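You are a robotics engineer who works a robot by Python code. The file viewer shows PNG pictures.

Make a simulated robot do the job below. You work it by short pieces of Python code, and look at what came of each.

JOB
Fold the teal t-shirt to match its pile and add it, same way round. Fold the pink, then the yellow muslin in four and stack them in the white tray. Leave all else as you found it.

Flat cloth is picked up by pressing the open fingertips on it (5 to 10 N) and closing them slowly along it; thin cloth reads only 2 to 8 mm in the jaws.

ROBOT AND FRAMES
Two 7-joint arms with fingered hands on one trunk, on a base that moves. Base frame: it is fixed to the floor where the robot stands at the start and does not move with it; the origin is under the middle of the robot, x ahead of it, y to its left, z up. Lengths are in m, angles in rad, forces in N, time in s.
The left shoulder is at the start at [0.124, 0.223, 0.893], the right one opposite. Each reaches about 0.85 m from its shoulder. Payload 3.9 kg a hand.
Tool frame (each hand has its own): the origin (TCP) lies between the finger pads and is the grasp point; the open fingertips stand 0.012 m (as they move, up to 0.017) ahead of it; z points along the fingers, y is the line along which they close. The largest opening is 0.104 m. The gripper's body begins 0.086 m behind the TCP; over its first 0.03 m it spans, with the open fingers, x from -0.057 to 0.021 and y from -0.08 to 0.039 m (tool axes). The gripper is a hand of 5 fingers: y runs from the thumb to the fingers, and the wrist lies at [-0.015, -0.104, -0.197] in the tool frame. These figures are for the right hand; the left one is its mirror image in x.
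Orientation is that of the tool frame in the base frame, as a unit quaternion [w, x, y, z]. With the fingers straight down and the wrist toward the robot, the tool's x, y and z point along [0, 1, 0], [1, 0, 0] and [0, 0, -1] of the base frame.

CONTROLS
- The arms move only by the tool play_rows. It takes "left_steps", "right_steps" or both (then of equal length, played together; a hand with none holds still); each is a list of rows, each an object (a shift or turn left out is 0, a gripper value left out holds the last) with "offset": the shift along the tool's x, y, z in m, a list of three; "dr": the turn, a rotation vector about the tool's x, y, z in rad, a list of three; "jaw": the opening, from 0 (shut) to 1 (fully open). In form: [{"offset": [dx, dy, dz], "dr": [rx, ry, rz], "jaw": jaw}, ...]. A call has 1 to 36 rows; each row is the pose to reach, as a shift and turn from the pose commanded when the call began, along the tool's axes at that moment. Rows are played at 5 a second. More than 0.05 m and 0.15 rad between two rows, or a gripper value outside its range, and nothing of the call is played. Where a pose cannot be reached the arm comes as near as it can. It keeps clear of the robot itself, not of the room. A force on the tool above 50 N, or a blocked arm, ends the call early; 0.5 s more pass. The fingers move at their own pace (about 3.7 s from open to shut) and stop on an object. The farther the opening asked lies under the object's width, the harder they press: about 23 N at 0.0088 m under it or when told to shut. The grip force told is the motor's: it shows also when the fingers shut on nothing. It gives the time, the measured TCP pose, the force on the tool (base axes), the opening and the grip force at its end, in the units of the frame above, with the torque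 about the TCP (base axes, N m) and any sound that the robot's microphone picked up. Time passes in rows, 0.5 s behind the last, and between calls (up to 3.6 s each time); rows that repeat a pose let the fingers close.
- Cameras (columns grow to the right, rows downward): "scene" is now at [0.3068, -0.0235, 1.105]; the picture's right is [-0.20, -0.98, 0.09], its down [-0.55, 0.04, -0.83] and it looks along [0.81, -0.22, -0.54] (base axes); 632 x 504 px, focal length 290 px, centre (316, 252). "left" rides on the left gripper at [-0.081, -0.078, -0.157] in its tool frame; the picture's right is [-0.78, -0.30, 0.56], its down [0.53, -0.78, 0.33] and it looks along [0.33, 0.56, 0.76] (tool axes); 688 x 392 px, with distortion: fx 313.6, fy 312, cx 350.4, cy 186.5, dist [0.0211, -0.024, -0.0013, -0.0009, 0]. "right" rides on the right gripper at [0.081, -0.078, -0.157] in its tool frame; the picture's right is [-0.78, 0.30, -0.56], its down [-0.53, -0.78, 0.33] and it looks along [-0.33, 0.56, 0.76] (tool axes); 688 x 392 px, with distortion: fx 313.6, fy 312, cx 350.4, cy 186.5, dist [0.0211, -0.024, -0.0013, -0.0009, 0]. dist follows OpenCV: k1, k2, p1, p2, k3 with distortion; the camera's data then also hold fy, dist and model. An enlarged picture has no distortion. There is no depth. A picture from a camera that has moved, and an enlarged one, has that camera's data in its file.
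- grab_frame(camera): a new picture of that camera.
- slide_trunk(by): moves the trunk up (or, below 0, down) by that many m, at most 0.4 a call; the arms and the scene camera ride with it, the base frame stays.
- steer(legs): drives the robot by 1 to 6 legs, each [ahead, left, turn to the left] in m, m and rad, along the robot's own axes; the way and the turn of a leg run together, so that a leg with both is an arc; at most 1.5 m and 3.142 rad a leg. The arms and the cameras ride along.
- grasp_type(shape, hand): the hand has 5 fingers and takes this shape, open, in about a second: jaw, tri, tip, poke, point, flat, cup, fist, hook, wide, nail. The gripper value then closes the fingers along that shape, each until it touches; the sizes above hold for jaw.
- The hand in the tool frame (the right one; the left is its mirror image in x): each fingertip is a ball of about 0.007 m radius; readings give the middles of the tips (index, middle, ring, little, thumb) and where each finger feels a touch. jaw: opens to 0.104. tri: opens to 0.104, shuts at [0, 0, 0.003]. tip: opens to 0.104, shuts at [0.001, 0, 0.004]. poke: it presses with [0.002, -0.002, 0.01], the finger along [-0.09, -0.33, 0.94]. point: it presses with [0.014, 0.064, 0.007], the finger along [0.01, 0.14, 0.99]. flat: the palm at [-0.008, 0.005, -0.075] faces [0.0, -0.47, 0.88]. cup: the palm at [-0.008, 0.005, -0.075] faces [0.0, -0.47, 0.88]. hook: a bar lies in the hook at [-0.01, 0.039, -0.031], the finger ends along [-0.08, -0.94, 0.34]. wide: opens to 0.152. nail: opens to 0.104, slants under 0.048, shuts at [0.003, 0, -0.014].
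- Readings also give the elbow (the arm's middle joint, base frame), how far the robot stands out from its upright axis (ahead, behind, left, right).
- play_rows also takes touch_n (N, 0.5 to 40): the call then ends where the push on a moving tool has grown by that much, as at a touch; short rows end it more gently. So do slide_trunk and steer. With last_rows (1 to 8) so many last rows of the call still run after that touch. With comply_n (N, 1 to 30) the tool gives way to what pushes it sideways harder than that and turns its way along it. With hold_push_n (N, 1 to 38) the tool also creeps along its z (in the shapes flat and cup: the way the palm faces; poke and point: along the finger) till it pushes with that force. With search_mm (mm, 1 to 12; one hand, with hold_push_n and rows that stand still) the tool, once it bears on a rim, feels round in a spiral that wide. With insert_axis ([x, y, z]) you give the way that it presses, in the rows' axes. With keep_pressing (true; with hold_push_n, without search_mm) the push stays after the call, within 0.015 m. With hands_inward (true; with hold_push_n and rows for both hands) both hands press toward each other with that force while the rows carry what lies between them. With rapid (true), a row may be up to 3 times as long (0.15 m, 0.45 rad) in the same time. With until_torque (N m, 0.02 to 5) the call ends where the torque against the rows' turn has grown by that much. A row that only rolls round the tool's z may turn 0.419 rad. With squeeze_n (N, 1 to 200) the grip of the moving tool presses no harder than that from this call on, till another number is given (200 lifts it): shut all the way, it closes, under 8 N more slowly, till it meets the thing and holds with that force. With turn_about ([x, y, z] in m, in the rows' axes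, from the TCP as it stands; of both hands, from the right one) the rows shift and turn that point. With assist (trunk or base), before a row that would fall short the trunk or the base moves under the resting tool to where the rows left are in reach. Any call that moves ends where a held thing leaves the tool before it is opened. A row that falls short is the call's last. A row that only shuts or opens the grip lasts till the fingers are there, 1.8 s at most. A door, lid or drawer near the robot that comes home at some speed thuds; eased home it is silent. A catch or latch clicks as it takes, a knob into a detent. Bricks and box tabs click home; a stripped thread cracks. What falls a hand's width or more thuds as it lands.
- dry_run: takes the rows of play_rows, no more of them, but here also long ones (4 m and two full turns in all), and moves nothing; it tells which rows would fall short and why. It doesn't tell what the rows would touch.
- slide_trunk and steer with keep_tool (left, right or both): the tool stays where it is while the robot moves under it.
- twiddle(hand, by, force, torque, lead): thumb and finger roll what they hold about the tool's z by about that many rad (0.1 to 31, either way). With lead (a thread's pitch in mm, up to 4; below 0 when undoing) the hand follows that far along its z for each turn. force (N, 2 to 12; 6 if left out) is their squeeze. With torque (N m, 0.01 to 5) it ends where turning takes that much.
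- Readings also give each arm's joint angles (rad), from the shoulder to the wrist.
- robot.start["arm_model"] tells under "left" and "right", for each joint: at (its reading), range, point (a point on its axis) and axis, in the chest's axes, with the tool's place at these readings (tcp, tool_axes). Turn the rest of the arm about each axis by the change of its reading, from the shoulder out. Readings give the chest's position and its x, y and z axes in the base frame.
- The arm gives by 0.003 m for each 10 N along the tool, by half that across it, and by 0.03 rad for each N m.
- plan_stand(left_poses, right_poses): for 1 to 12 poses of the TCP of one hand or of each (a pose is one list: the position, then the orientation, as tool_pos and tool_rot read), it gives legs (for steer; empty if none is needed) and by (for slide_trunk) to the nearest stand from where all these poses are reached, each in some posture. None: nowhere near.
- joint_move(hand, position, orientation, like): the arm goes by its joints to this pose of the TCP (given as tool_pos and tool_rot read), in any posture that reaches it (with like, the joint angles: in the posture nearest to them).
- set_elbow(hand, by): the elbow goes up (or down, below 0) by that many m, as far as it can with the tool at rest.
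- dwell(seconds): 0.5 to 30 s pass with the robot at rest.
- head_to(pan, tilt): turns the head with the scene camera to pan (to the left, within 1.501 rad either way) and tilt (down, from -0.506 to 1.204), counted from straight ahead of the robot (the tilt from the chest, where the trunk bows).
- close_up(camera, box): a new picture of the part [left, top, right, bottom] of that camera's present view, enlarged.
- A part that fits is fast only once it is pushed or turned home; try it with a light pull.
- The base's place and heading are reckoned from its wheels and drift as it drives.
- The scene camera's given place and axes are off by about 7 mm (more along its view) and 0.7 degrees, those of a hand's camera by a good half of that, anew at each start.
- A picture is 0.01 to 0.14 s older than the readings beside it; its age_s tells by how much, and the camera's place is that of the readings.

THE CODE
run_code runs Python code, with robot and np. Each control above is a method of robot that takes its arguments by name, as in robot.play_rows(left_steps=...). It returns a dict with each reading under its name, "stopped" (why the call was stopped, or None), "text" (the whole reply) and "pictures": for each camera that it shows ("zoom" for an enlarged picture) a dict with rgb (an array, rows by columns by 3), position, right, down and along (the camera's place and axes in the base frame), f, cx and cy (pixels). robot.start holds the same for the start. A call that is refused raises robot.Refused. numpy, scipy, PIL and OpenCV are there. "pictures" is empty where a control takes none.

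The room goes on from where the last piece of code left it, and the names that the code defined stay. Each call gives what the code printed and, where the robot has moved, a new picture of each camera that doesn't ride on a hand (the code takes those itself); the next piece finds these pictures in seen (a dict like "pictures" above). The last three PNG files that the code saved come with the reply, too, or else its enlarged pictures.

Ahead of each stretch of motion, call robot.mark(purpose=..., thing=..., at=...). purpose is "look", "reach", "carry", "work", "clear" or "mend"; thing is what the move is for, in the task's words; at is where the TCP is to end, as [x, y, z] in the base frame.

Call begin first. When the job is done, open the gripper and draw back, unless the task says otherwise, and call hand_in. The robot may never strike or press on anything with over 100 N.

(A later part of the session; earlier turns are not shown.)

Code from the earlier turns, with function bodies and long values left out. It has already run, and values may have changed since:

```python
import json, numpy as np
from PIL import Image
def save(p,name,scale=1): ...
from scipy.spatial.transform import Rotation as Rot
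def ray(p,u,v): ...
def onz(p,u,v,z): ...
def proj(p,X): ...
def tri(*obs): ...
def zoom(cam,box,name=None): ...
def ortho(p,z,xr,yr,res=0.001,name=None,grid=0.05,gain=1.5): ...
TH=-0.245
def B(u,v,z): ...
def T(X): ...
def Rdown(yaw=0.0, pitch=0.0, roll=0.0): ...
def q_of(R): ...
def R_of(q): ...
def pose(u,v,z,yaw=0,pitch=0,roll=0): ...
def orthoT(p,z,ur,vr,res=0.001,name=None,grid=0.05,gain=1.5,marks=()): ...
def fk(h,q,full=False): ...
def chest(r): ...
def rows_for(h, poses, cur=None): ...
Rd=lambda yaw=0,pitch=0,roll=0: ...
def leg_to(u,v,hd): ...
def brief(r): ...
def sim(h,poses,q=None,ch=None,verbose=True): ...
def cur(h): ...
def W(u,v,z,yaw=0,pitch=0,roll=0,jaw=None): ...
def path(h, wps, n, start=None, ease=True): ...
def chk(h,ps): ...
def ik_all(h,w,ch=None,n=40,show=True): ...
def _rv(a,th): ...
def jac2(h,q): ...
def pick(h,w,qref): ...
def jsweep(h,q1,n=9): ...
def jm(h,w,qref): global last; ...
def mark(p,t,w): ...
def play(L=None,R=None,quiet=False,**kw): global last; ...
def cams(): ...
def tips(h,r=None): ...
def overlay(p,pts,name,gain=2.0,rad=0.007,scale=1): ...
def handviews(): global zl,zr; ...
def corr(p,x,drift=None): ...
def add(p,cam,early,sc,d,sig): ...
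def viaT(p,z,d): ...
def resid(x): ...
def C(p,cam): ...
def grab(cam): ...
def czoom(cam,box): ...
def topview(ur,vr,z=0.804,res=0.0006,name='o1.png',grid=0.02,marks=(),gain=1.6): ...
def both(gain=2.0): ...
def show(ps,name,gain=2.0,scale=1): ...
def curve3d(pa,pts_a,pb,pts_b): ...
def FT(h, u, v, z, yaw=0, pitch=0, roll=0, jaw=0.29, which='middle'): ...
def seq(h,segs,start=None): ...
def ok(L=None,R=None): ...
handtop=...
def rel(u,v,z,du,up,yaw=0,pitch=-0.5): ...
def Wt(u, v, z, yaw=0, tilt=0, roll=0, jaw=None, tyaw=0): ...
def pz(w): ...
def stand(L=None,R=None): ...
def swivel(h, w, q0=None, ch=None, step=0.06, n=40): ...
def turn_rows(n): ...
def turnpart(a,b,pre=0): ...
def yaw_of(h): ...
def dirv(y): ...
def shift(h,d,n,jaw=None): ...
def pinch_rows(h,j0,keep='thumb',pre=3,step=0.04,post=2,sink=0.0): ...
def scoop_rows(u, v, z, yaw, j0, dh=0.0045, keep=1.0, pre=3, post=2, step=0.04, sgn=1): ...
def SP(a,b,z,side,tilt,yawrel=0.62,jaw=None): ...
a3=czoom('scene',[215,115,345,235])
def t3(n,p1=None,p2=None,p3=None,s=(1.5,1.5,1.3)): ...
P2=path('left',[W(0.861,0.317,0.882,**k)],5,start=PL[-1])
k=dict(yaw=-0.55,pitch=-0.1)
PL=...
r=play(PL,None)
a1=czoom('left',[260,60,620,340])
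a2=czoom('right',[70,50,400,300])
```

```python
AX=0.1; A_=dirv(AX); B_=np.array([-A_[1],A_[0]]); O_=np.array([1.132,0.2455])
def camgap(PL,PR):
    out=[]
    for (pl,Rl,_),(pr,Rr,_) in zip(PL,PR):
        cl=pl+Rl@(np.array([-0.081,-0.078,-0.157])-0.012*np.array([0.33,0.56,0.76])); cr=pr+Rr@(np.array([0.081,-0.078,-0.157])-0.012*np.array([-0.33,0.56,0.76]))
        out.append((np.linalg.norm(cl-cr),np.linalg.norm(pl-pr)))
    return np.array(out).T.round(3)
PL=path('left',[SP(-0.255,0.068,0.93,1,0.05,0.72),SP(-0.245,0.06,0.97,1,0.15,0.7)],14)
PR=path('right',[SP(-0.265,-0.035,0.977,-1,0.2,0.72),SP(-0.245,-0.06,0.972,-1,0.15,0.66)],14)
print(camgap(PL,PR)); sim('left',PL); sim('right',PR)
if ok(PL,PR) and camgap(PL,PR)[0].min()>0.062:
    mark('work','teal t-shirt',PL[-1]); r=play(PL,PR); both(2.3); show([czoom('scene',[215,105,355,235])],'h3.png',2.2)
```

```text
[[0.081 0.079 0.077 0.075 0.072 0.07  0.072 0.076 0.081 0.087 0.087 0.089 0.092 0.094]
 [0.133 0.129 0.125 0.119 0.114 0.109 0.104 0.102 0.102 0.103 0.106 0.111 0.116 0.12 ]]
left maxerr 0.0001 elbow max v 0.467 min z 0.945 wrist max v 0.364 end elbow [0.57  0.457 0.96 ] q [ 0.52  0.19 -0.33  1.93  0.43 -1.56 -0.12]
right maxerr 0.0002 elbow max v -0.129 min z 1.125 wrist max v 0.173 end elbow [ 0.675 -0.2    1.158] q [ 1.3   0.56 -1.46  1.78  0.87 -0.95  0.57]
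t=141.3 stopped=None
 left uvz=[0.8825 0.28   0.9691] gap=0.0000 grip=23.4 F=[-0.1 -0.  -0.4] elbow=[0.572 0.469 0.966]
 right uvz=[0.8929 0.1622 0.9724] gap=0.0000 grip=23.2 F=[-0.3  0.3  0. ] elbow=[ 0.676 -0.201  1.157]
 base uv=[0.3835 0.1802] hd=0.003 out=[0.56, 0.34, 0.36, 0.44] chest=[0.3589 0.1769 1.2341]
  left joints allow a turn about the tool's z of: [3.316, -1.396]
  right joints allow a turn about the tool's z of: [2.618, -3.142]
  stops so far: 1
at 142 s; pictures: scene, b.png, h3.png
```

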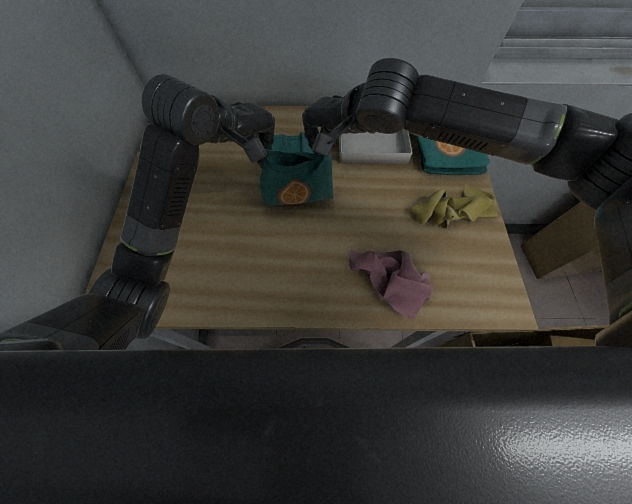

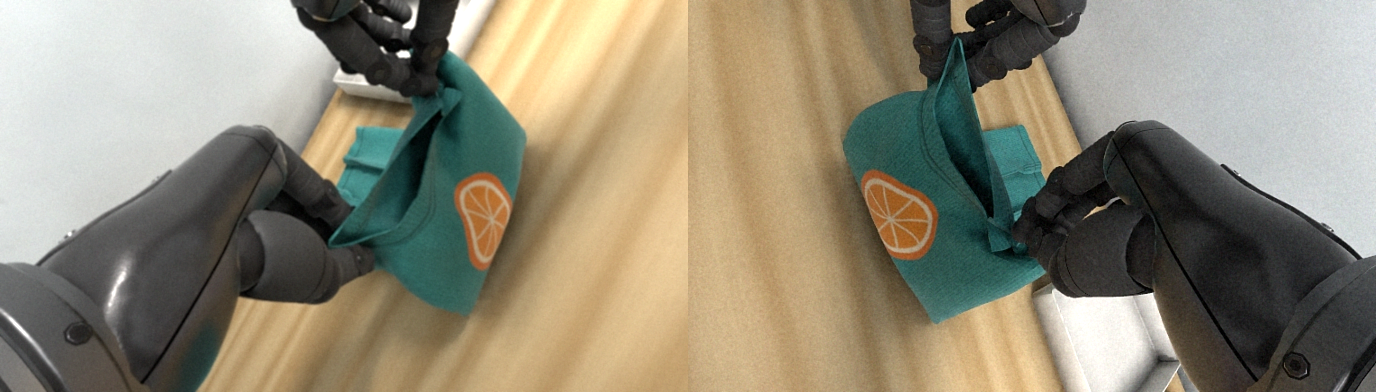

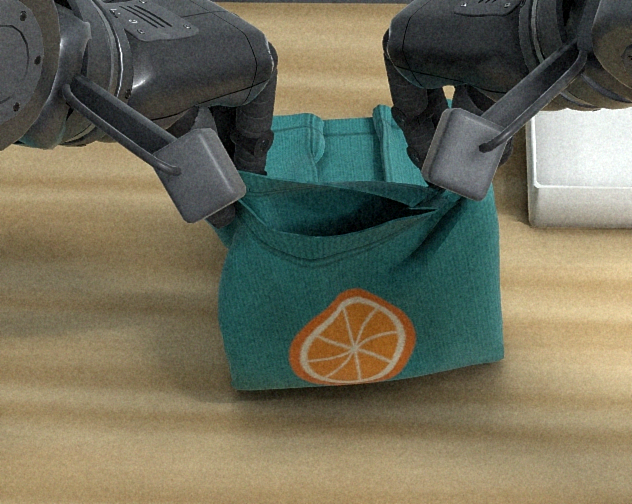

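```python
mark('work','teal t-shirt',W(1.045,0.22,0.97))
r=robot.steer(legs=[[0.162,0.008,0]]); last=r; brief(r)
both(2.3); topview((0.8,1.25),(0.05,0.45));
```

```text
t=144.4 stopped=None
 left uvz=[1.0423 0.2872 0.9693] gap=0.0000 grip=23.0 F=[-0.1  0.3 -0.2] elbow=[0.732 0.477 0.966]
 right uvz=[1.0528 0.1699 0.9726] gap=0.0000 grip=23.0 F=[-0.4  0.1  0.2] elbow=[ 0.836 -0.193  1.158]
 base uv=[0.543  0.1843] hd=0.001 out=[0.56, 0.34, 0.36, 0.44] chest=[0.5189 0.1851 1.2341]
  stops so far: 1
at 145 s; pictures: scene, b.png, o1.png
```

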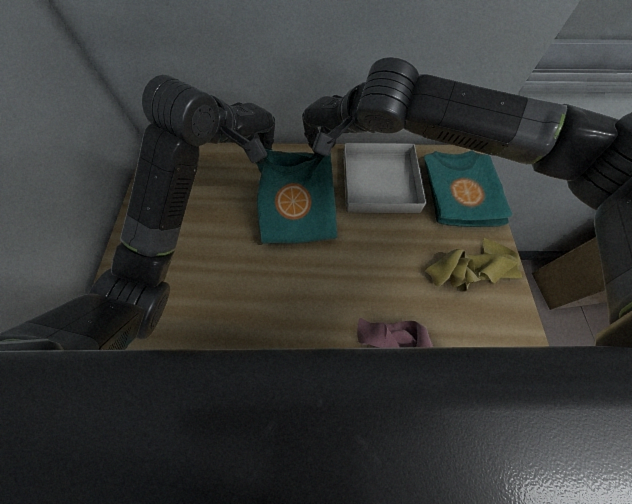

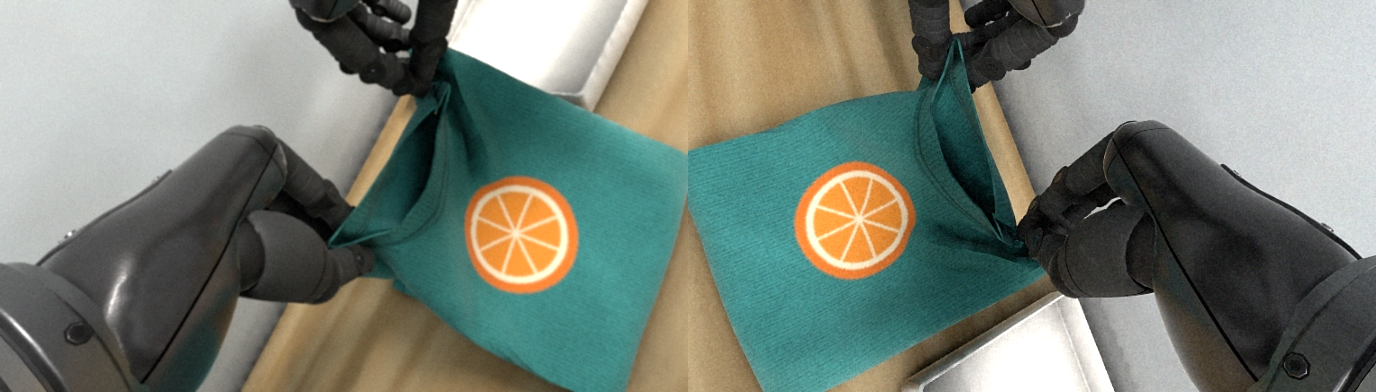

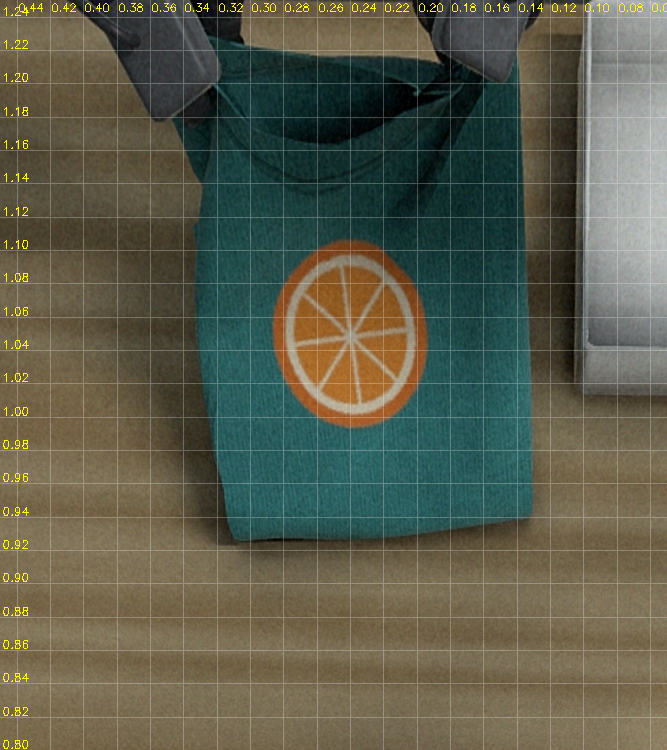

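```python
arc2=[(-0.05,0.93,0.0),(-0.024,0.885,-0.2),(-0.014,0.842,-0.33)]
PL=path('left',[SP(a,0.06,z,1,t,0.68) for a,z,t in arc2],13)
PR=path('right',[SP(a,-0.062,z,-1,t,0.62) for a,z,t in arc2],13)
print(camgap(PL,PR).min(1)); sim('left',PL); sim('right',PR)
if ok(PL,PR):
    mark('work','teal t-shirt',PL[-1]); r=play(PL,PR); both(2.3); topview((0.8,1.25),(0.05,0.45),z=0.82);
```

```text
[0.089 0.119]
left maxerr 0.0003 elbow max v 0.476 min z 0.967 wrist max v 0.380 end elbow [0.804 0.439 1.021] q [ 0.81  0.11 -0.34  0.98  0.63 -1.43 -0.29]
right maxerr 0.0002 elbow max v -0.034 min z 1.122 wrist max v 0.109 end elbow [ 0.865 -0.034  1.122] q [ 1.22  0.05 -1.41  0.62  1.51 -1.02 -0.18]
t=148.1 stopped=None
 left uvz=[1.1121 0.3034 0.8421] gap=0.0000 grip=22.8 F=[-0.2 -0.1  0. ] elbow=[0.805 0.456 1.026]
 right uvz=[1.1248 0.1827 0.8417] gap=0.0000 grip=23.0 F=[-0.   0.2  0.1] elbow=[ 0.865 -0.041  1.12 ]
 base uv=[0.5429 0.1843] hd=0.001 out=[0.66, 0.34, 0.34, 0.3] chest=[0.5197 0.1856 1.2338]
  left joints allow a turn about the tool's z of: [0.524, -1.745]
  right joints allow a turn about the tool's z of: [1.222, -0.175]
  stops so far: 1
at 148 s; pictures: scene, b.png, o1.png
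```

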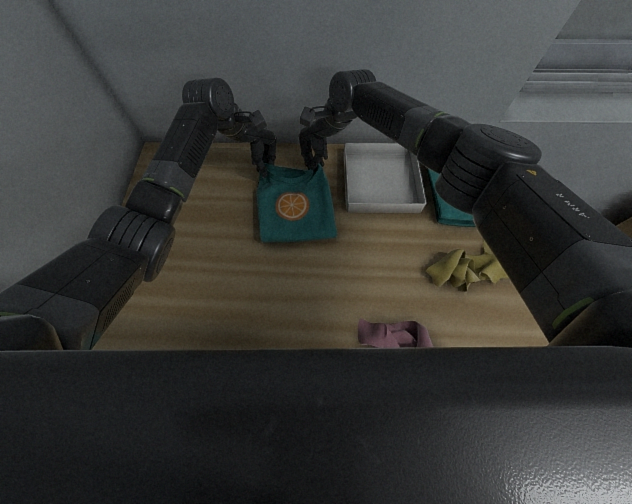

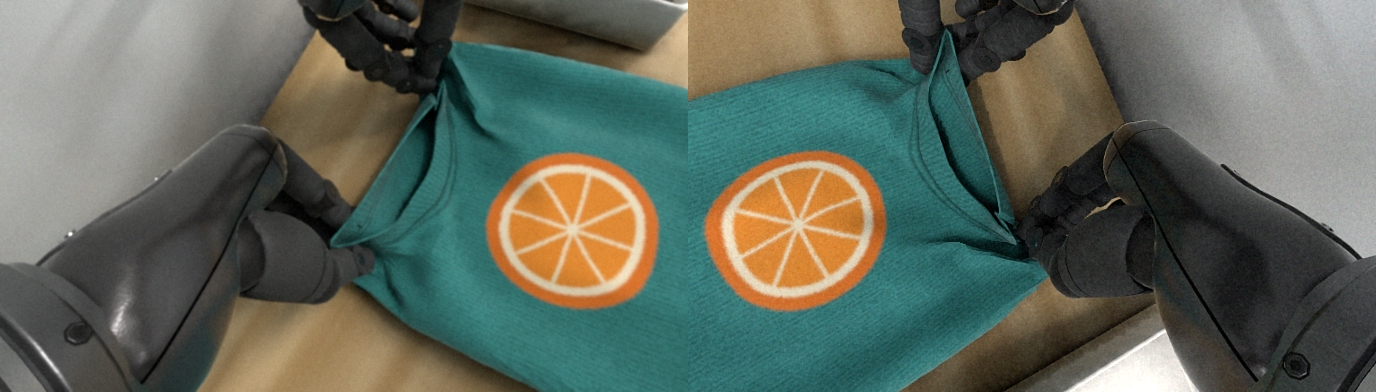

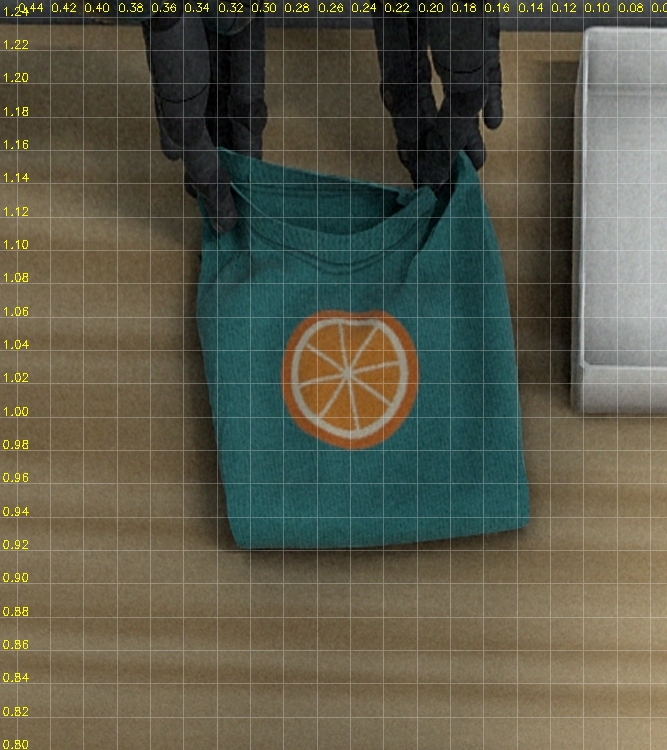

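```python
PL=[SP(-0.014+da,0.06,z,1,-0.33,0.68,j) for da,z,j in((0,0.839,0.07),(0.002,0.838,0.13),(0.005,0.838,0.19),(0.009,0.839,0.25),(0.012,0.843,0.3))]
PR=[SP(-0.014+da,-0.062,z,-1,-0.33,0.62,j) for da,z,j in((0,0.839,0.07),(0.002,0.838,0.13),(0.004,0.838,0.19),(0.007,0.839,0.25),(0.009,0.843,0.3))]
PL+=path('left',[SP(0,0.066,0.875,1,-0.15,0.68,0.3),W(1.06,0.40,0.94,yaw=-0.5,pitch=0.1,jaw=0.3)],12,start=PL[-1])
PR+=path('right',[SP(-0.003,-0.066,0.875,-1,-0.12,0.62,0.3),W(1.02,0.10,0.95,yaw=0.4,pitch=0.1,jaw=0.45)],12,start=PR[-1])
print(chk('left',PL),chk('right',PR)); sim('left',PL)
if ok(PL,PR):
    mark('clear','teal t-shirt',PL[-1]); r=play(PL,PR); both(2.3); topview((0.8,1.25),(0.05,0.45),z=0.82);
```

```text
(np.float64(0.0221), 0.057) (np.float64(0.0278), 0.07)
left maxerr 0.0003 elbow max v 0.564 min z 0.985 wrist max v 0.472 end elbow [0.707 0.564 0.985] q [ 0.49  0.51 -0.26  1.81  0.74 -1.36 -0.09]
t=151.9 stopped=None
 left uvz=[1.0598 0.4004 0.9404] gap=0.0316 grip=0.1 F=[0.2 0.3 0.1] elbow=[0.705 0.564 0.986]
 right uvz=[1.019  0.1007 0.9516] gap=0.0462 grip=0.1 F=[ 0.   0.  -0.1] elbow=[ 0.8   -0.242  1.15 ]
 base uv=[0.5429 0.1843] hd=0.001 out=[0.58, 0.34, 0.45, 0.49] chest=[0.5177 0.1853 1.2334]
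  left joints allow a turn about the tool's z of: [2.967, -2.094]
  right joints allow a turn about the tool's z of: [2.094, -3.665]
  stops so far: 1
at 152 s; pictures: scene, b.png, o1.png
```

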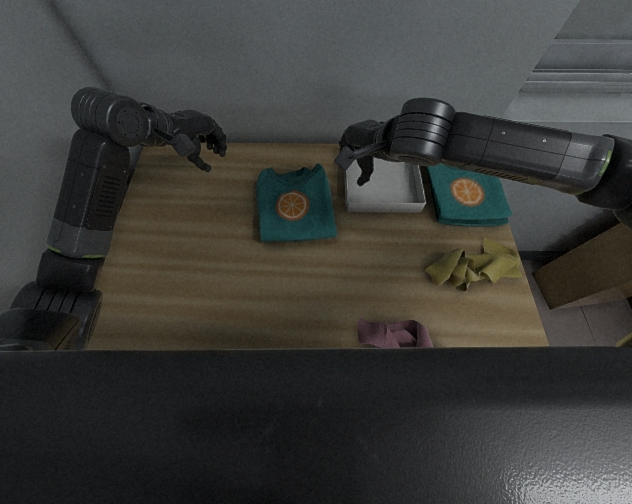

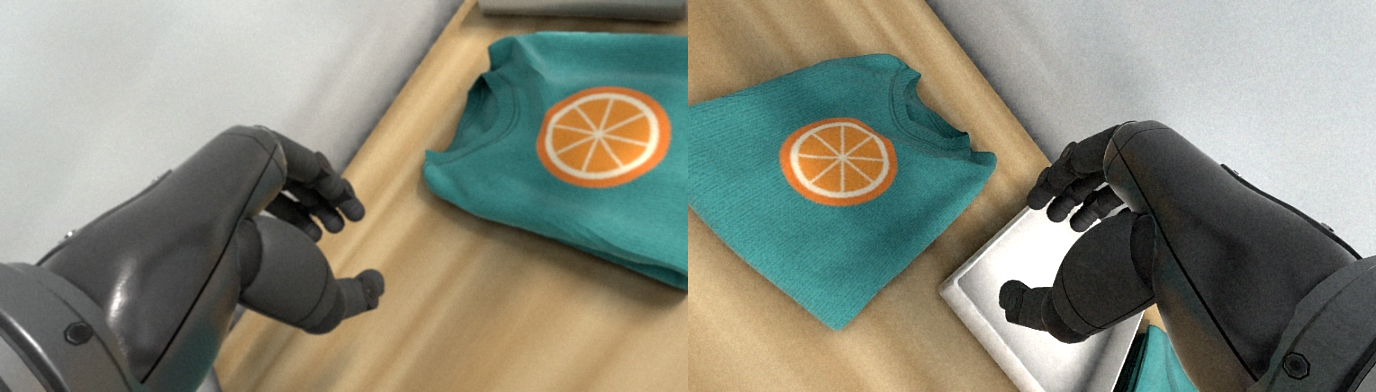

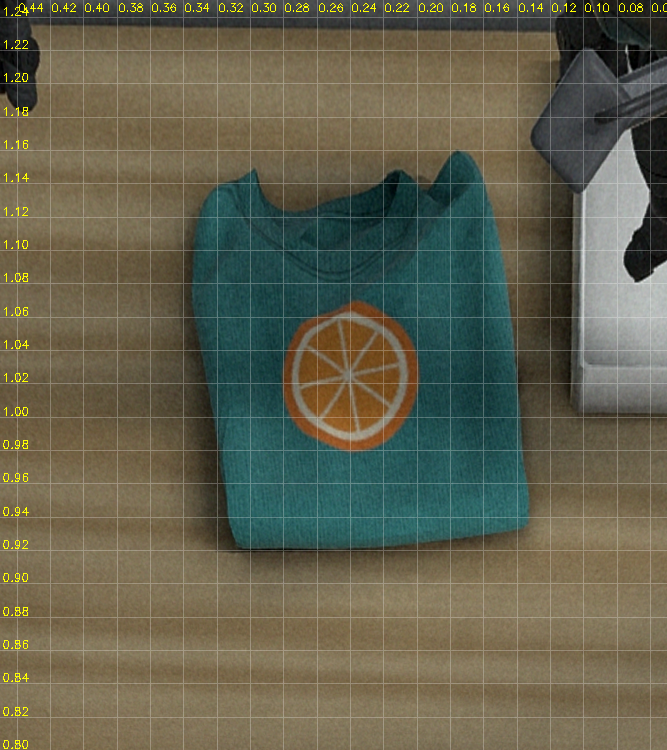

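```python
YG=0.085; j0=0.42; ph0=np.arcsin(0.02/(0.015+0.104*j0))
th=np.array([0.909,0.2265])
PR=path('right',[FT('right',0.915,0.2,0.885,yaw=0.15,pitch=ph0,jaw=j0,which='thumb'),FT('right',*th,0.84,yaw=YG,pitch=ph0,jaw=j0,which='thumb')],12)
P2=[FT('right',*th,z,yaw=YG,pitch=ph0,jaw=j0,which='thumb') for z in(0.829,0.821,0.816,0.812,0.809,0.806,0.804)]
def scoop2(h,th,zth,yaw,j0,dh0,dh1,pre=3,post=2,step=0.04,keep=1.0):
    d=dirv(yaw); out=[]; js=[j0]*pre+list(np.arange(j0-step,0.065,-step))+[0]*(1+post)
    sp0=0.015+0.104*j0; L0=np.sqrt(sp0**2-dh0**2)
    for j in js:
        je=max(j,0.04); sp=0.015+0.104*je; dh=dh0+(dh1-dh0)*(j0-je)/(j0-0.04); L=np.sqrt(sp**2-dh**2)
        p=th+d*(L0-L)*(1+keep)/2; w=FT(h,p[0],p[1],zth,yaw=yaw,pitch=np.arcsin(dh/sp),jaw=je,which='thumb'); out.append((w[0],w[1],j))
    return out
P3=scoop2('right',th,0.809,YG,j0,0.02,0.0095)
o=sim('right',PR+P2+P3); print(o[-1])
if ok(None,PR+P2+P3):
    mark('reach','teal t-shirt',P2[-3]); play(None,PR); 
    a1=czoom('left',[430,0,688,330]); handtop('right',z=0.815,name='t.png'); both(2.3)
```

```text
right maxerr 0.0003 elbow max v -0.094 min z 1.009 wrist max v 0.200 end elbow [ 0.788 -0.094  1.009] q [ 0.82  0.24 -1.79  1.75 -0.41 -1.52  1.76]
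(np.float64(2.4597052368806816e-06), array([ 0.7877, -0.0942,  1.0086]), array([0.7681, 0.1995, 0.9362]), array([ 0.821 ,  0.2361, -1.7898,  1.7495, -0.4081, -1.5201,  1.7598]))
t=155.4 stopped=None
 left uvz=[1.0596 0.4012 0.9399] gap=0.0316 grip=0.0 F=[0.1 0.2 0. ] elbow=[0.705 0.564 0.986]
 right uvz=[0.9363 0.2288 0.8531] gap=0.0436 grip=0.1 F=[ 0.   0.  -0.3] elbow=[ 0.804 -0.102  1.026]
 base uv=[0.5429 0.1843] hd=0.001 out=[0.58, 0.34, 0.45, 0.34] chest=[0.518  0.1864 1.2334]
  right joints allow a turn about the tool's z of: [0.873, -1.92]
  stops so far: 1
at 155 s; pictures: scene, t.png, b.png
```

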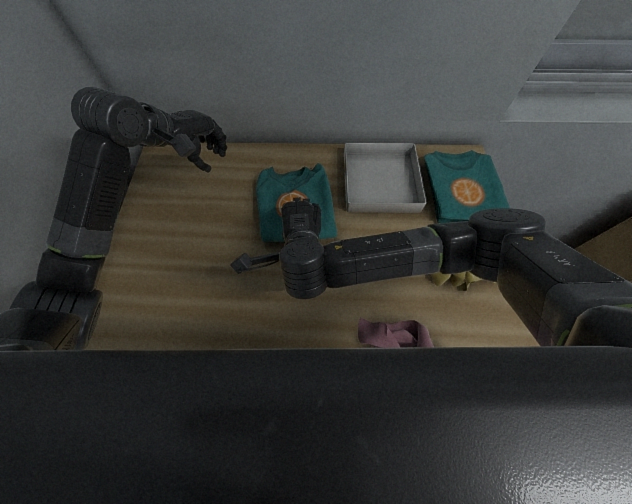

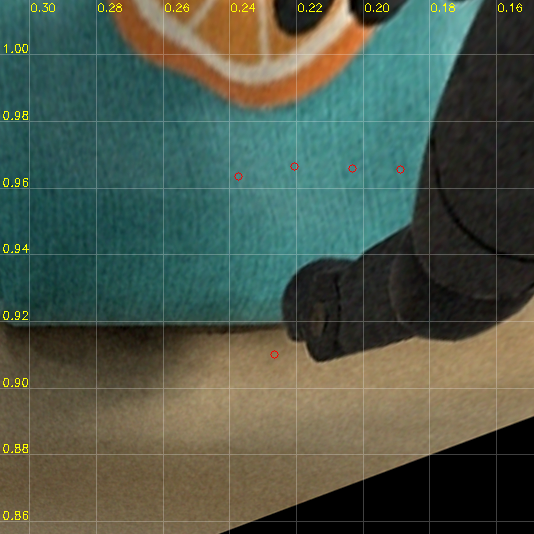

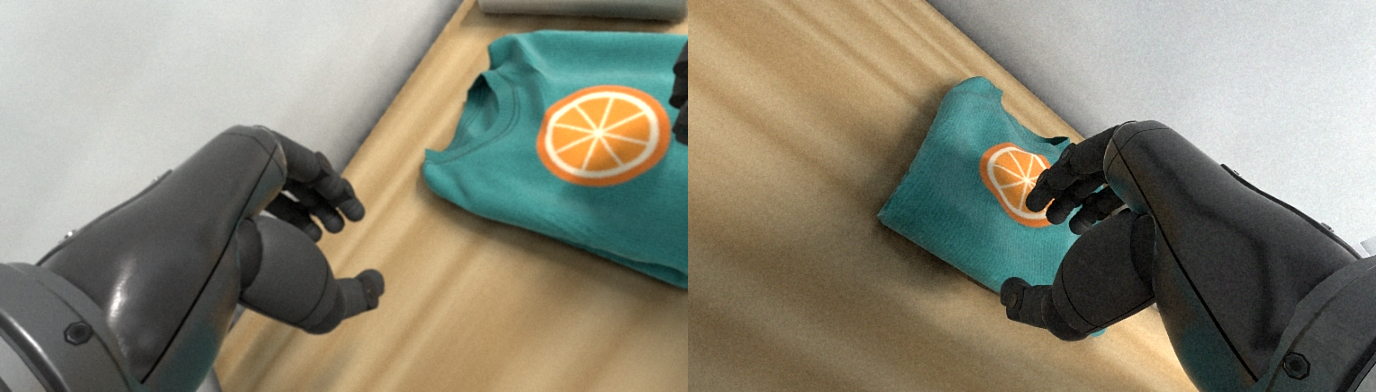

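```python
th=np.array([0.907,0.2275]); ph0=np.arcsin(0.015/(0.015+0.104*j0))
P2=[FT('right',*th,z,yaw=YG,pitch=ph0,jaw=j0,which='thumb') for z in(0.831,0.823,0.817,0.813,0.81,0.807,0.804)]
mark('reach','teal t-shirt',P2[-3]); play(None,P2,touch_n=3.5); tt=T(tips('right')); print(tt)
P3=scoop2('right',tt[4,:2],tt[4,2],YG,j0,0.015,0.009)
mark('work','teal t-shirt',P3[-1]); r=play(None,P3,hold_push_n=6); print(r['right_fingertips'],T(tips('right')))
show([czoom('right',[130,100,470,340]),czoom('left',[430,0,688,330])],'h.png',2.4)
```

```text
t=157.8 stopped=stopped in row 7 (right hand): the force on the tool changed by as much as was asked; the commanded pose now lies on the row's line, as far along as the tool got
 left uvz=[1.0595 0.4011 0.9399] gap=0.0316 grip=0.0 F=[0.  0.3 0.1] elbow=[0.705 0.564 0.986]
 right uvz=[0.9357 0.23   0.8208] gap=0.0430 grip=0.1 F=[-0.1 -0.5  2.2] elbow=[ 0.795 -0.1    1.016]
 base uv=[0.5429 0.1843] hd=0.001 out=[0.58, 0.34, 0.45, 0.34] chest=[0.5178 0.1864 1.2334]
  right_touch: [None, None, None, None, [0.0033, -0.0326, 0.0123]]
  right joints allow a turn about the tool's z of: [1.047, -1.745]
  stops so far: 1
  stopped in row 7 (right hand): the force on the tool changed by as much as was asked; the commanded pose now lies on the row's line, as far along as the tool got
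[[0.9634 0.2385 0.8244]
 [0.9663 0.2217 0.8247]
 [0.9657 0.2042 0.8281]
 [0.9665 0.19   0.8407]
 [0.9085 0.2281 0.8101]]
t=161.2 stopped=None
 left uvz=[1.0589 0.4009 0.9403] gap=0.0316 grip=0.0 F=[-0.2  0.  -0.1] elbow=[0.705 0.564 0.986]
 right uvz=[0.9577 0.2332 0.8116] gap=0.0076 grip=23.1 F=[-1.1 -1.   5.5] elbow=[ 0.784 -0.094  1.003]
 base uv=[0.5429 0.1843] hd=0.001 out=[0.58, 0.34, 0.45, 0.34] chest=[0.517  0.1862 1.2334]
  left_mean force: [-0.15, 0.12, -0.06]
  right_mean force: [-1.28, -0.44, 4.27]
  right joints allow a turn about the tool's z of: [1.396, -1.92]
  stops so far: 1
[[0.0081, 0.0123, 0.0038], [-0.0107, 0.0098, 0.0036], [-0.0281, 0.0071, 0.0006], [-0.0434, 0.0073, -0.0122], [0.001, -0.0011, -0.0009]] [[0.9696 0.2423 0.8141]
 [0.969  0.2234 0.8131]
 [0.9666 0.2057 0.8145]
 [0.9621 0.19   0.8259]
 [0.9563 0.234  0.8119]]
at 161 s; pictures: scene, h.png
```

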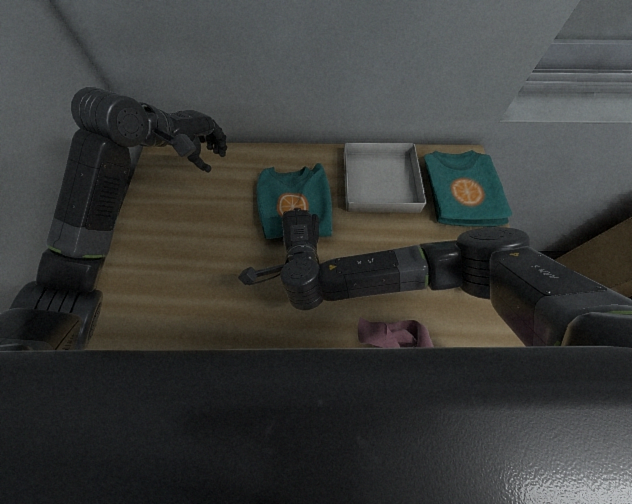

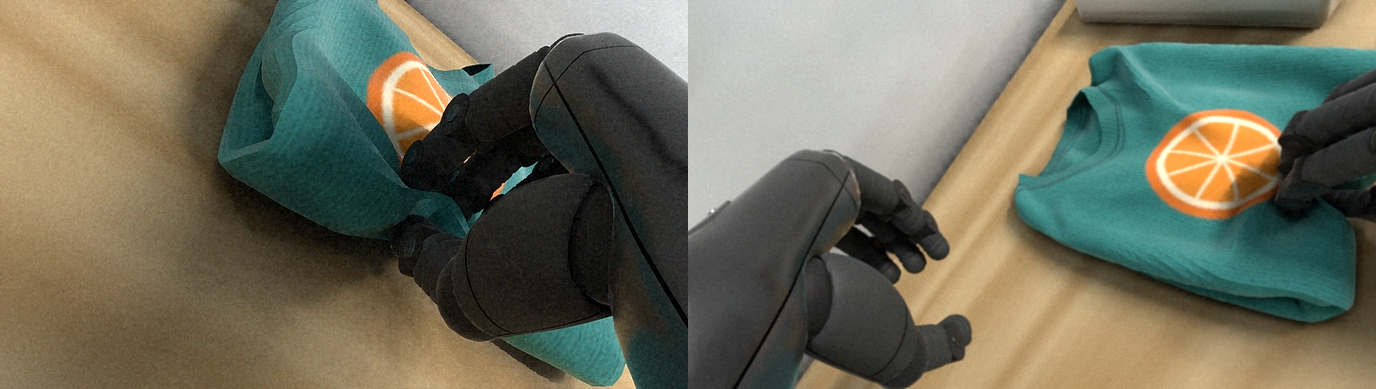

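```python
PR=path('right',[W(0.962,0.233,0.85,yaw=YG,pitch=0.48),W(0.99,0.235,0.91,yaw=YG,pitch=0.42),W(1.035,0.238,0.96,yaw=YG,pitch=0.35)],14)
if ok(None,PR):
    mark('carry','teal t-shirt',PR[-1]); r=play(None,PR); print(r['right_fingertips']); both(2.3)
```

```text
t=164.7 stopped=None
 left uvz=[1.0597 0.4011 0.9398] gap=0.0316 grip=0.1 F=[-0.1  0.2 -0.1] elbow=[0.705 0.564 0.986]
 right uvz=[1.0366 0.2373 0.9572] gap=0.0000 grip=23.1 F=[-0.  -0.3 -0.6] elbow=[ 0.842 -0.093  1.079]
 base uv=[0.5429 0.1843] hd=0.001 out=[0.58, 0.34, 0.45, 0.33] chest=[0.5185 0.1864 1.2335]
  right joints allow a turn about the tool's z of: [0.873, -1.396]
  stops so far: 1
[[0.0099, 0.0105, 0.004], [-0.0122, 0.007, 0.0033], [-0.0283, 0.0016, -0.0003], [-0.0417, 0.0043, -0.0118], [0.0013, -0.0013, 0.0008]]
at 165 s; pictures: scene, b.png
```

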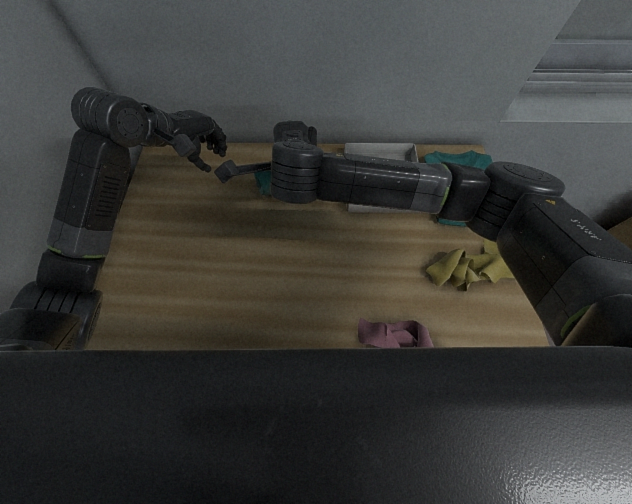

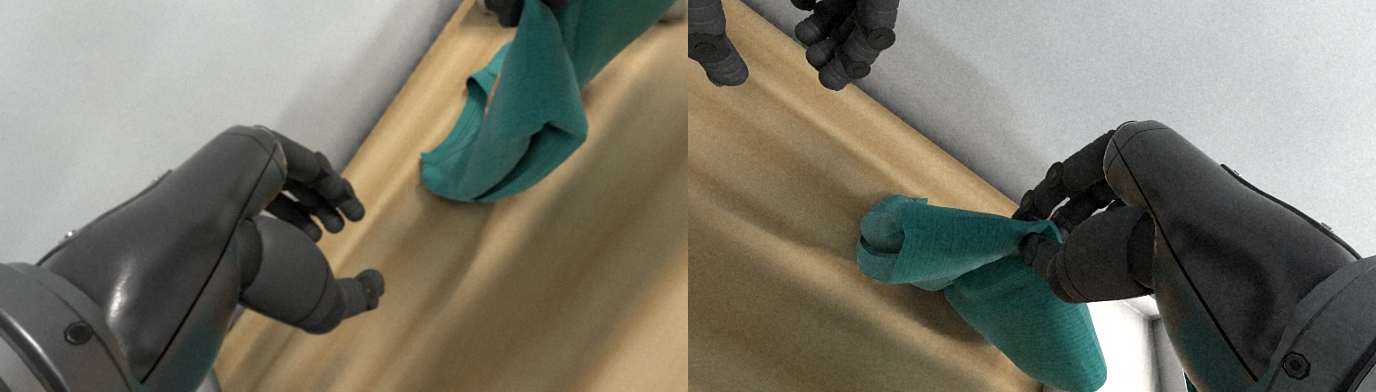

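```python
a1=czoom('left',[380,0,688,230]); a2=czoom('right',[140,160,460,392]); show([a1,a2],'h.png',2.6)
def chest_at(u,v,hd,z=1.2335):
    R=Rot.from_euler('z',TH+hd).as_matrix(); return B(u,v,0)+R@np.array([-0.026,0,z]),R@Rot.from_euler('y',0.0095).as_matrix()
def wristdist(h,w,ch):
    s=1 if h=='left' else -1
    wr=w[0]+w[1]@np.array([0.015*s,-0.104,-0.197]); sh=ch[0]+ch[1]@np.array([0.0375,0.223*s,0]); return round(float(np.linalg.norm(wr-sh)),3)
for (u,v,hd) in [(0.543,0.184,0),(0.543,0.184,-0.3),(0.543,0.184,-0.5),(0.58,0.17,-0.3),(0.58,0.17,-0.45)]:
    ch=chest_at(u,v,hd)
    for yl,yr in [(-0.6,0.6),(-0.95,0.25),(-1.1,0.1)]:
        print((u,v,hd),(yl,yr),[wristdist('left',W(1.215,-0.135,1.05,yaw=yl,pitch=p),ch) for p in(0.45,0.7)],[wristdist('right',W(1.215,-0.25,1.05,yaw=yr,pitch=p),ch) for p in(0.45,0.7)],wristdist('left',W(1.0,-0.135,0.865,yaw=yl,pitch=0.5),ch),wristdist('right',W(1.0,-0.25,0.865,yaw=yr,pitch=0.5),ch))
```

```text
(0.543, 0.184, 0) (-0.6, 0.6) [0.676, 0.655] [0.616, 0.612] 0.575 0.508
(0.543, 0.184, 0) (-0.95, 0.25) [0.69, 0.67] [0.562, 0.549] 0.573 0.454
(0.543, 0.184, 0) (-1.1, 0.1) [0.703, 0.685] [0.544, 0.528] 0.581 0.434
(0.543, 0.184, -0.3) (-0.6, 0.6) [0.618, 0.598] [0.676, 0.67] 0.534 0.554
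(0.543, 0.184, -0.3) (-0.95, 0.25) [0.629, 0.609] [0.624, 0.61] 0.526 0.5
(0.543, 0.184, -0.3) (-1.1, 0.1) [0.642, 0.624] [0.606, 0.589] 0.532 0.481
(0.543, 0.184, -0.5) (-0.6, 0.6) [0.576, 0.556] [0.72, 0.713] 0.502 0.592
(0.543, 0.184, -0.5) (-0.95, 0.25) [0.585, 0.566] [0.668, 0.653] 0.492 0.537
(0.543, 0.184, -0.5) (-1.1, 0.1) [0.598, 0.58] [0.651, 0.633] 0.496 0.518
(0.58, 0.17, -0.3) (-0.6, 0.6) [0.582, 0.562] [0.637, 0.632] 0.507 0.522
(0.58, 0.17, -0.3) (-0.95, 0.25) [0.591, 0.572] [0.585, 0.571] 0.497 0.468
(0.58, 0.17, -0.3) (-1.1, 0.1) [0.603, 0.586] [0.567, 0.551] 0.501 0.449
(0.58, 0.17, -0.45) (-0.6, 0.6) [0.551, 0.531] [0.67, 0.664] 0.485 0.549
(0.58, 0.17, -0.45) (-0.95, 0.25) [0.559, 0.54] [0.618, 0.603] 0.473 0.495
(0.58, 0.17, -0.45) (-1.1, 0.1) [0.571, 0.553] [0.6, 0.583] 0.476 0.475
at 165 s; pictures: h.png
```

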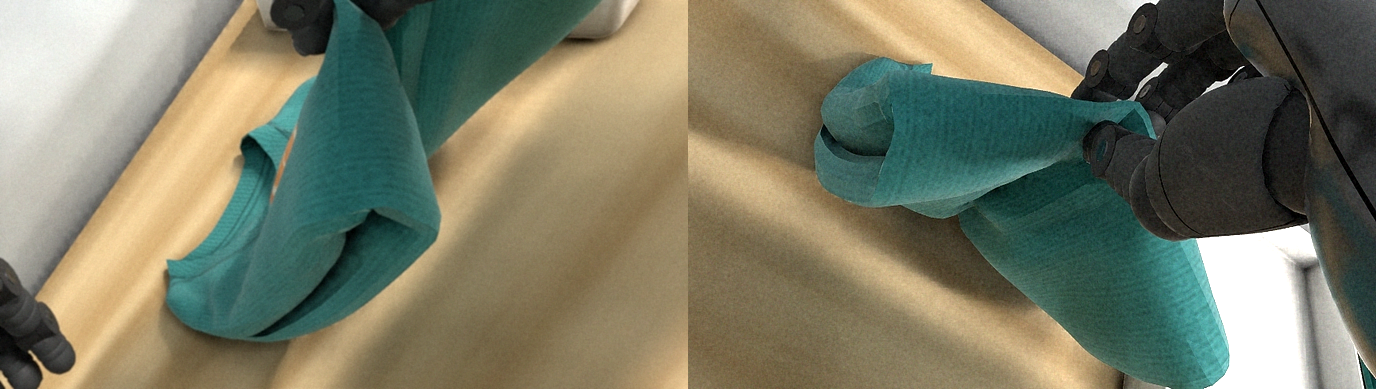

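```python
print(stand([W(1.21,-0.135,1.05,yaw=-0.65,pitch=0.6),W(1.0,-0.135,0.865,yaw=-0.65,pitch=0.5)],[W(1.21,-0.25,1.05,yaw=0.15,pitch=0.6),W(1.0,-0.25,0.865,yaw=0.15,pitch=0.5)]))
PR=path('right',[W(0.985,0.235,0.91,yaw=YG,pitch=0.42),W(0.948,0.232,0.86,yaw=YG,pitch=0.48),W(0.938,0.231,0.83,yaw=YG,pitch=0.48)],13)
PR+=[W(0.938-d,0.231,z,yaw=YG,pitch=0.48,jaw=j) for d,z,j in((0,0.829,0.07),(0,0.829,0.13),(0.001,0.83,0.19),(0.003,0.831,0.25),(0.006,0.833,0.31),(0.012,0.837,0.37))]
PR+=path('right',[W(0.91,0.22,0.86,yaw=YG,pitch=0.4,jaw=0.38),W(0.90,0.13,0.885,yaw=0.22,pitch=0.28,jaw=0.38)],8,start=PR[-1])
if ok(None,PR):
    mark('mend','teal t-shirt',PR[12]); r=play(None,PR); both(2.3); topview((0.8,1.25),(0.05,0.45),z=0.82);
```

```text
legs: None
by: None
t=172.2 stopped=None
 left uvz=[1.0595 0.4005 0.9401] gap=0.0316 grip=0.0 F=[0.1 0.1 0. ] elbow=[0.705 0.564 0.986]
 right uvz=[0.8994 0.13   0.8841] gap=0.0364 grip=0.1 F=[-0.5  0.1 -0.5] elbow=[ 0.771 -0.221  1.063]
 base uv=[0.5429 0.1843] hd=0.001 out=[0.58, 0.34, 0.45, 0.47] chest=[0.5179 0.1856 1.2331]
  right joints allow a turn about the tool's z of: [0.698, -1.571]
  stops so far: 1
at 172 s; pictures: scene, b.png, o1.png
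```

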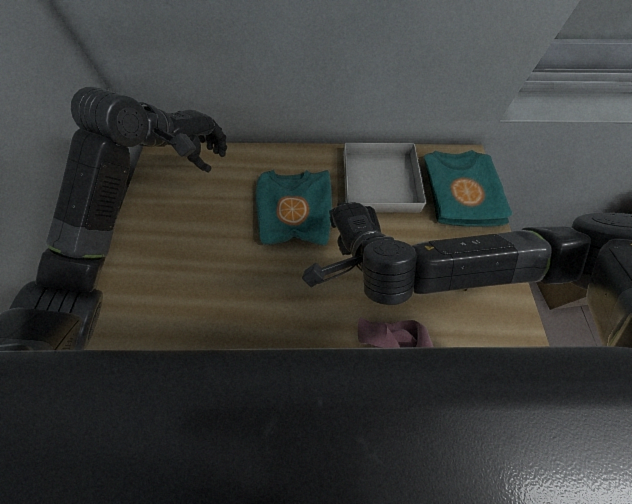

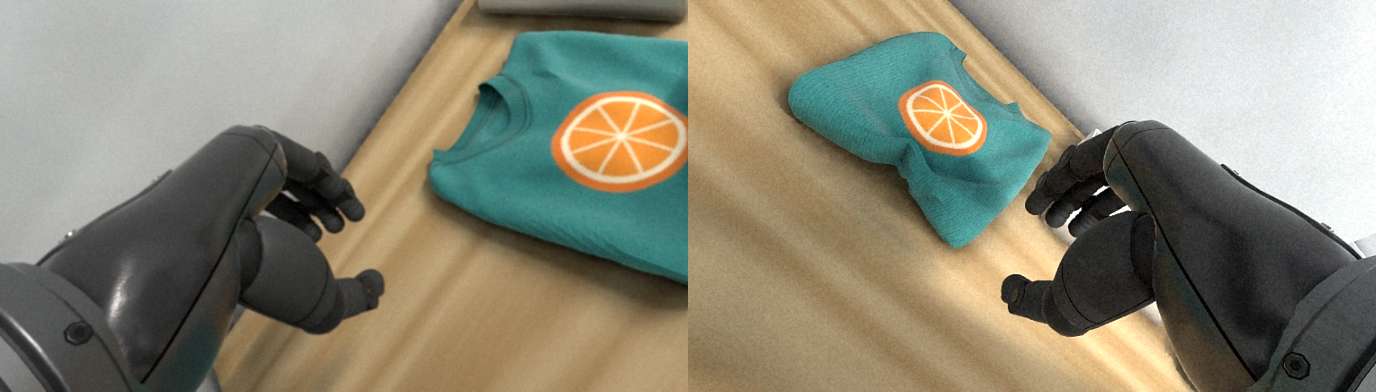

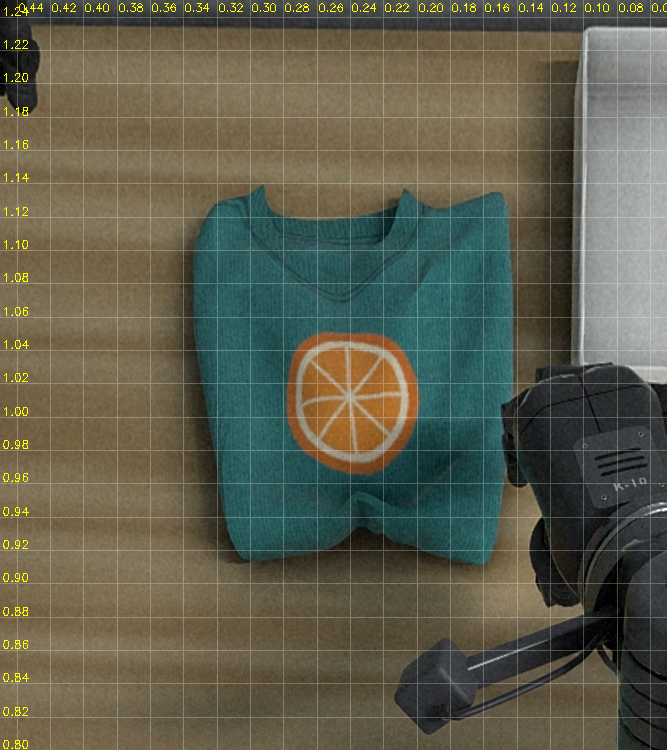

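```python
def virt(ws,u,v,hd):
    # poses as they would lie to the robot if it stood at u,v,hd
    x,y,h=last['robot x, y, heading']; Rz=Rot.from_euler('z',h-(TH+hd)).as_matrix()
    return [(np.array([x,y,0])+Rz@(w[0]-B(u,v,0)),Rz@w[1],w[2]) for w in ws]
def pile_wps(h,yaw,v,ut=1.21):
    return [W(ut-0.05,v,1.09,yaw=yaw,pitch=0.6),W(ut,v,1.04,yaw=yaw,pitch=0.6),W(1.1,v,0.98,yaw=yaw,pitch=0.55),W(1.0,v,0.865,yaw=yaw,pitch=0.5)]
for st in [(0.57,0.19,-0.3),(0.585,0.18,-0.3),(0.585,0.18,-0.4)]:
    for yl,yr in[(-0.65,0.15),(-0.75,0.25)]:
        L=virt(pile_wps('left',yl,-0.13),*st); R=virt(pile_wps('right',yr,-0.255),*st)
        print(st,yl,yr,ok(L,R))
```

```text
(0.57, 0.19, -0.3) -0.65 0.15 True
(0.57, 0.19, -0.3) -0.75 0.25 True
(0.585, 0.18, -0.3) -0.65 0.15 True
(0.585, 0.18, -0.3) -0.75 0.25 True
(0.585, 0.18, -0.4) -0.65 0.15 True
(0.585, 0.18, -0.4) -0.75 0.25 True
at 172 s; pictures: scene
```

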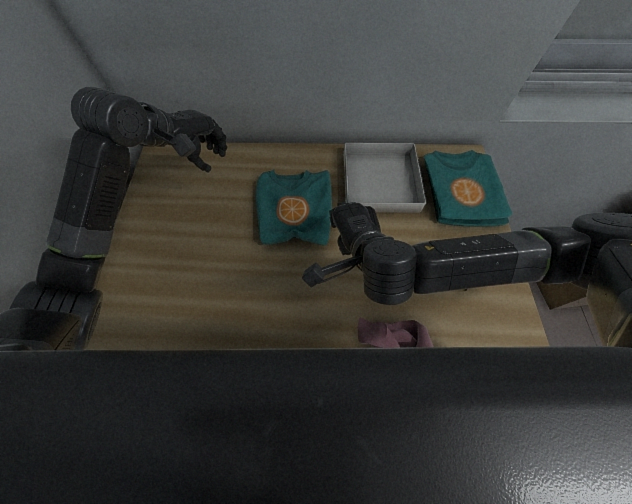

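```python
YL,YR=-0.66,0.2; j0=0.4; ph0=np.arcsin(0.014/(0.015+0.104*j0))
tl=np.array([0.906,0.316]); tr=np.array([0.900,0.169])
TF=lambda h,p,z,y: FT(h,p[0],p[1],z,yaw=y,pitch=ph0,jaw=j0,which='thumb')
PL=path('left',[TF('left',(0.93,0.35),0.885,YL),TF('left',tl,0.845,YL)],11); PR=path('right',[TF('right',tr,0.845,YR)],11)
SL=scoop2('left',tl,0.809,YL,j0,0.014,0.009,keep=0.7); SR=scoop2('right',tr,0.809,YR,j0,0.014,0.009,keep=0.7)
print(camgap(PL+SL,PR+SR).min(1)); o=sim('left',PL+SL); sim('right',PR+SR)
if ok(PL+SL,PR+SR) and max(a[1][1] for a in o)<0.585:
    mark('reach','teal t-shirt',PL[-1]); play(PL,PR)
    Image.fromarray(np.hstack([handtop('left',z=0.815)[:530],handtop('right',z=0.815)[:530]])).save('h.png'); both(2.3)
```

```text
[0.075 0.115]
left maxerr 0.0003 elbow max v 0.571 min z 0.930 wrist max v 0.471 end elbow [0.529 0.551 0.937] q [-0.14  0.47 -0.36  1.98  0.69 -0.54 -0.35]
right maxerr 0.0002 elbow max v -0.168 min z 1.016 wrist max v 0.130 end elbow [ 0.764 -0.168  1.016] q [ 0.78  0.47 -1.76  1.93 -0.47 -1.36  1.69]
t=175.3 stopped=None
 left uvz=[0.928  0.2994 0.8555] gap=0.0412 grip=0.2 F=[-0.   0.1 -0.1] elbow=[0.563 0.541 0.933]
 right uvz=[0.9264 0.1745 0.8555] gap=0.0394 grip=0.1 F=[-0.  -0.2  0. ] elbow=[ 0.789 -0.173  1.045]
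 base uv=[0.5429 0.1843] hd=0.001 out=[0.44, 0.34, 0.43, 0.42] chest=[0.5168 0.1855 1.2331]
  left joints allow a turn about the tool's z of: [4.712, -0.698]
  right joints allow a turn about the tool's z of: [1.222, -1.571]
  stops so far: 1
at 175 s; pictures: scene, h.png, b.png
```

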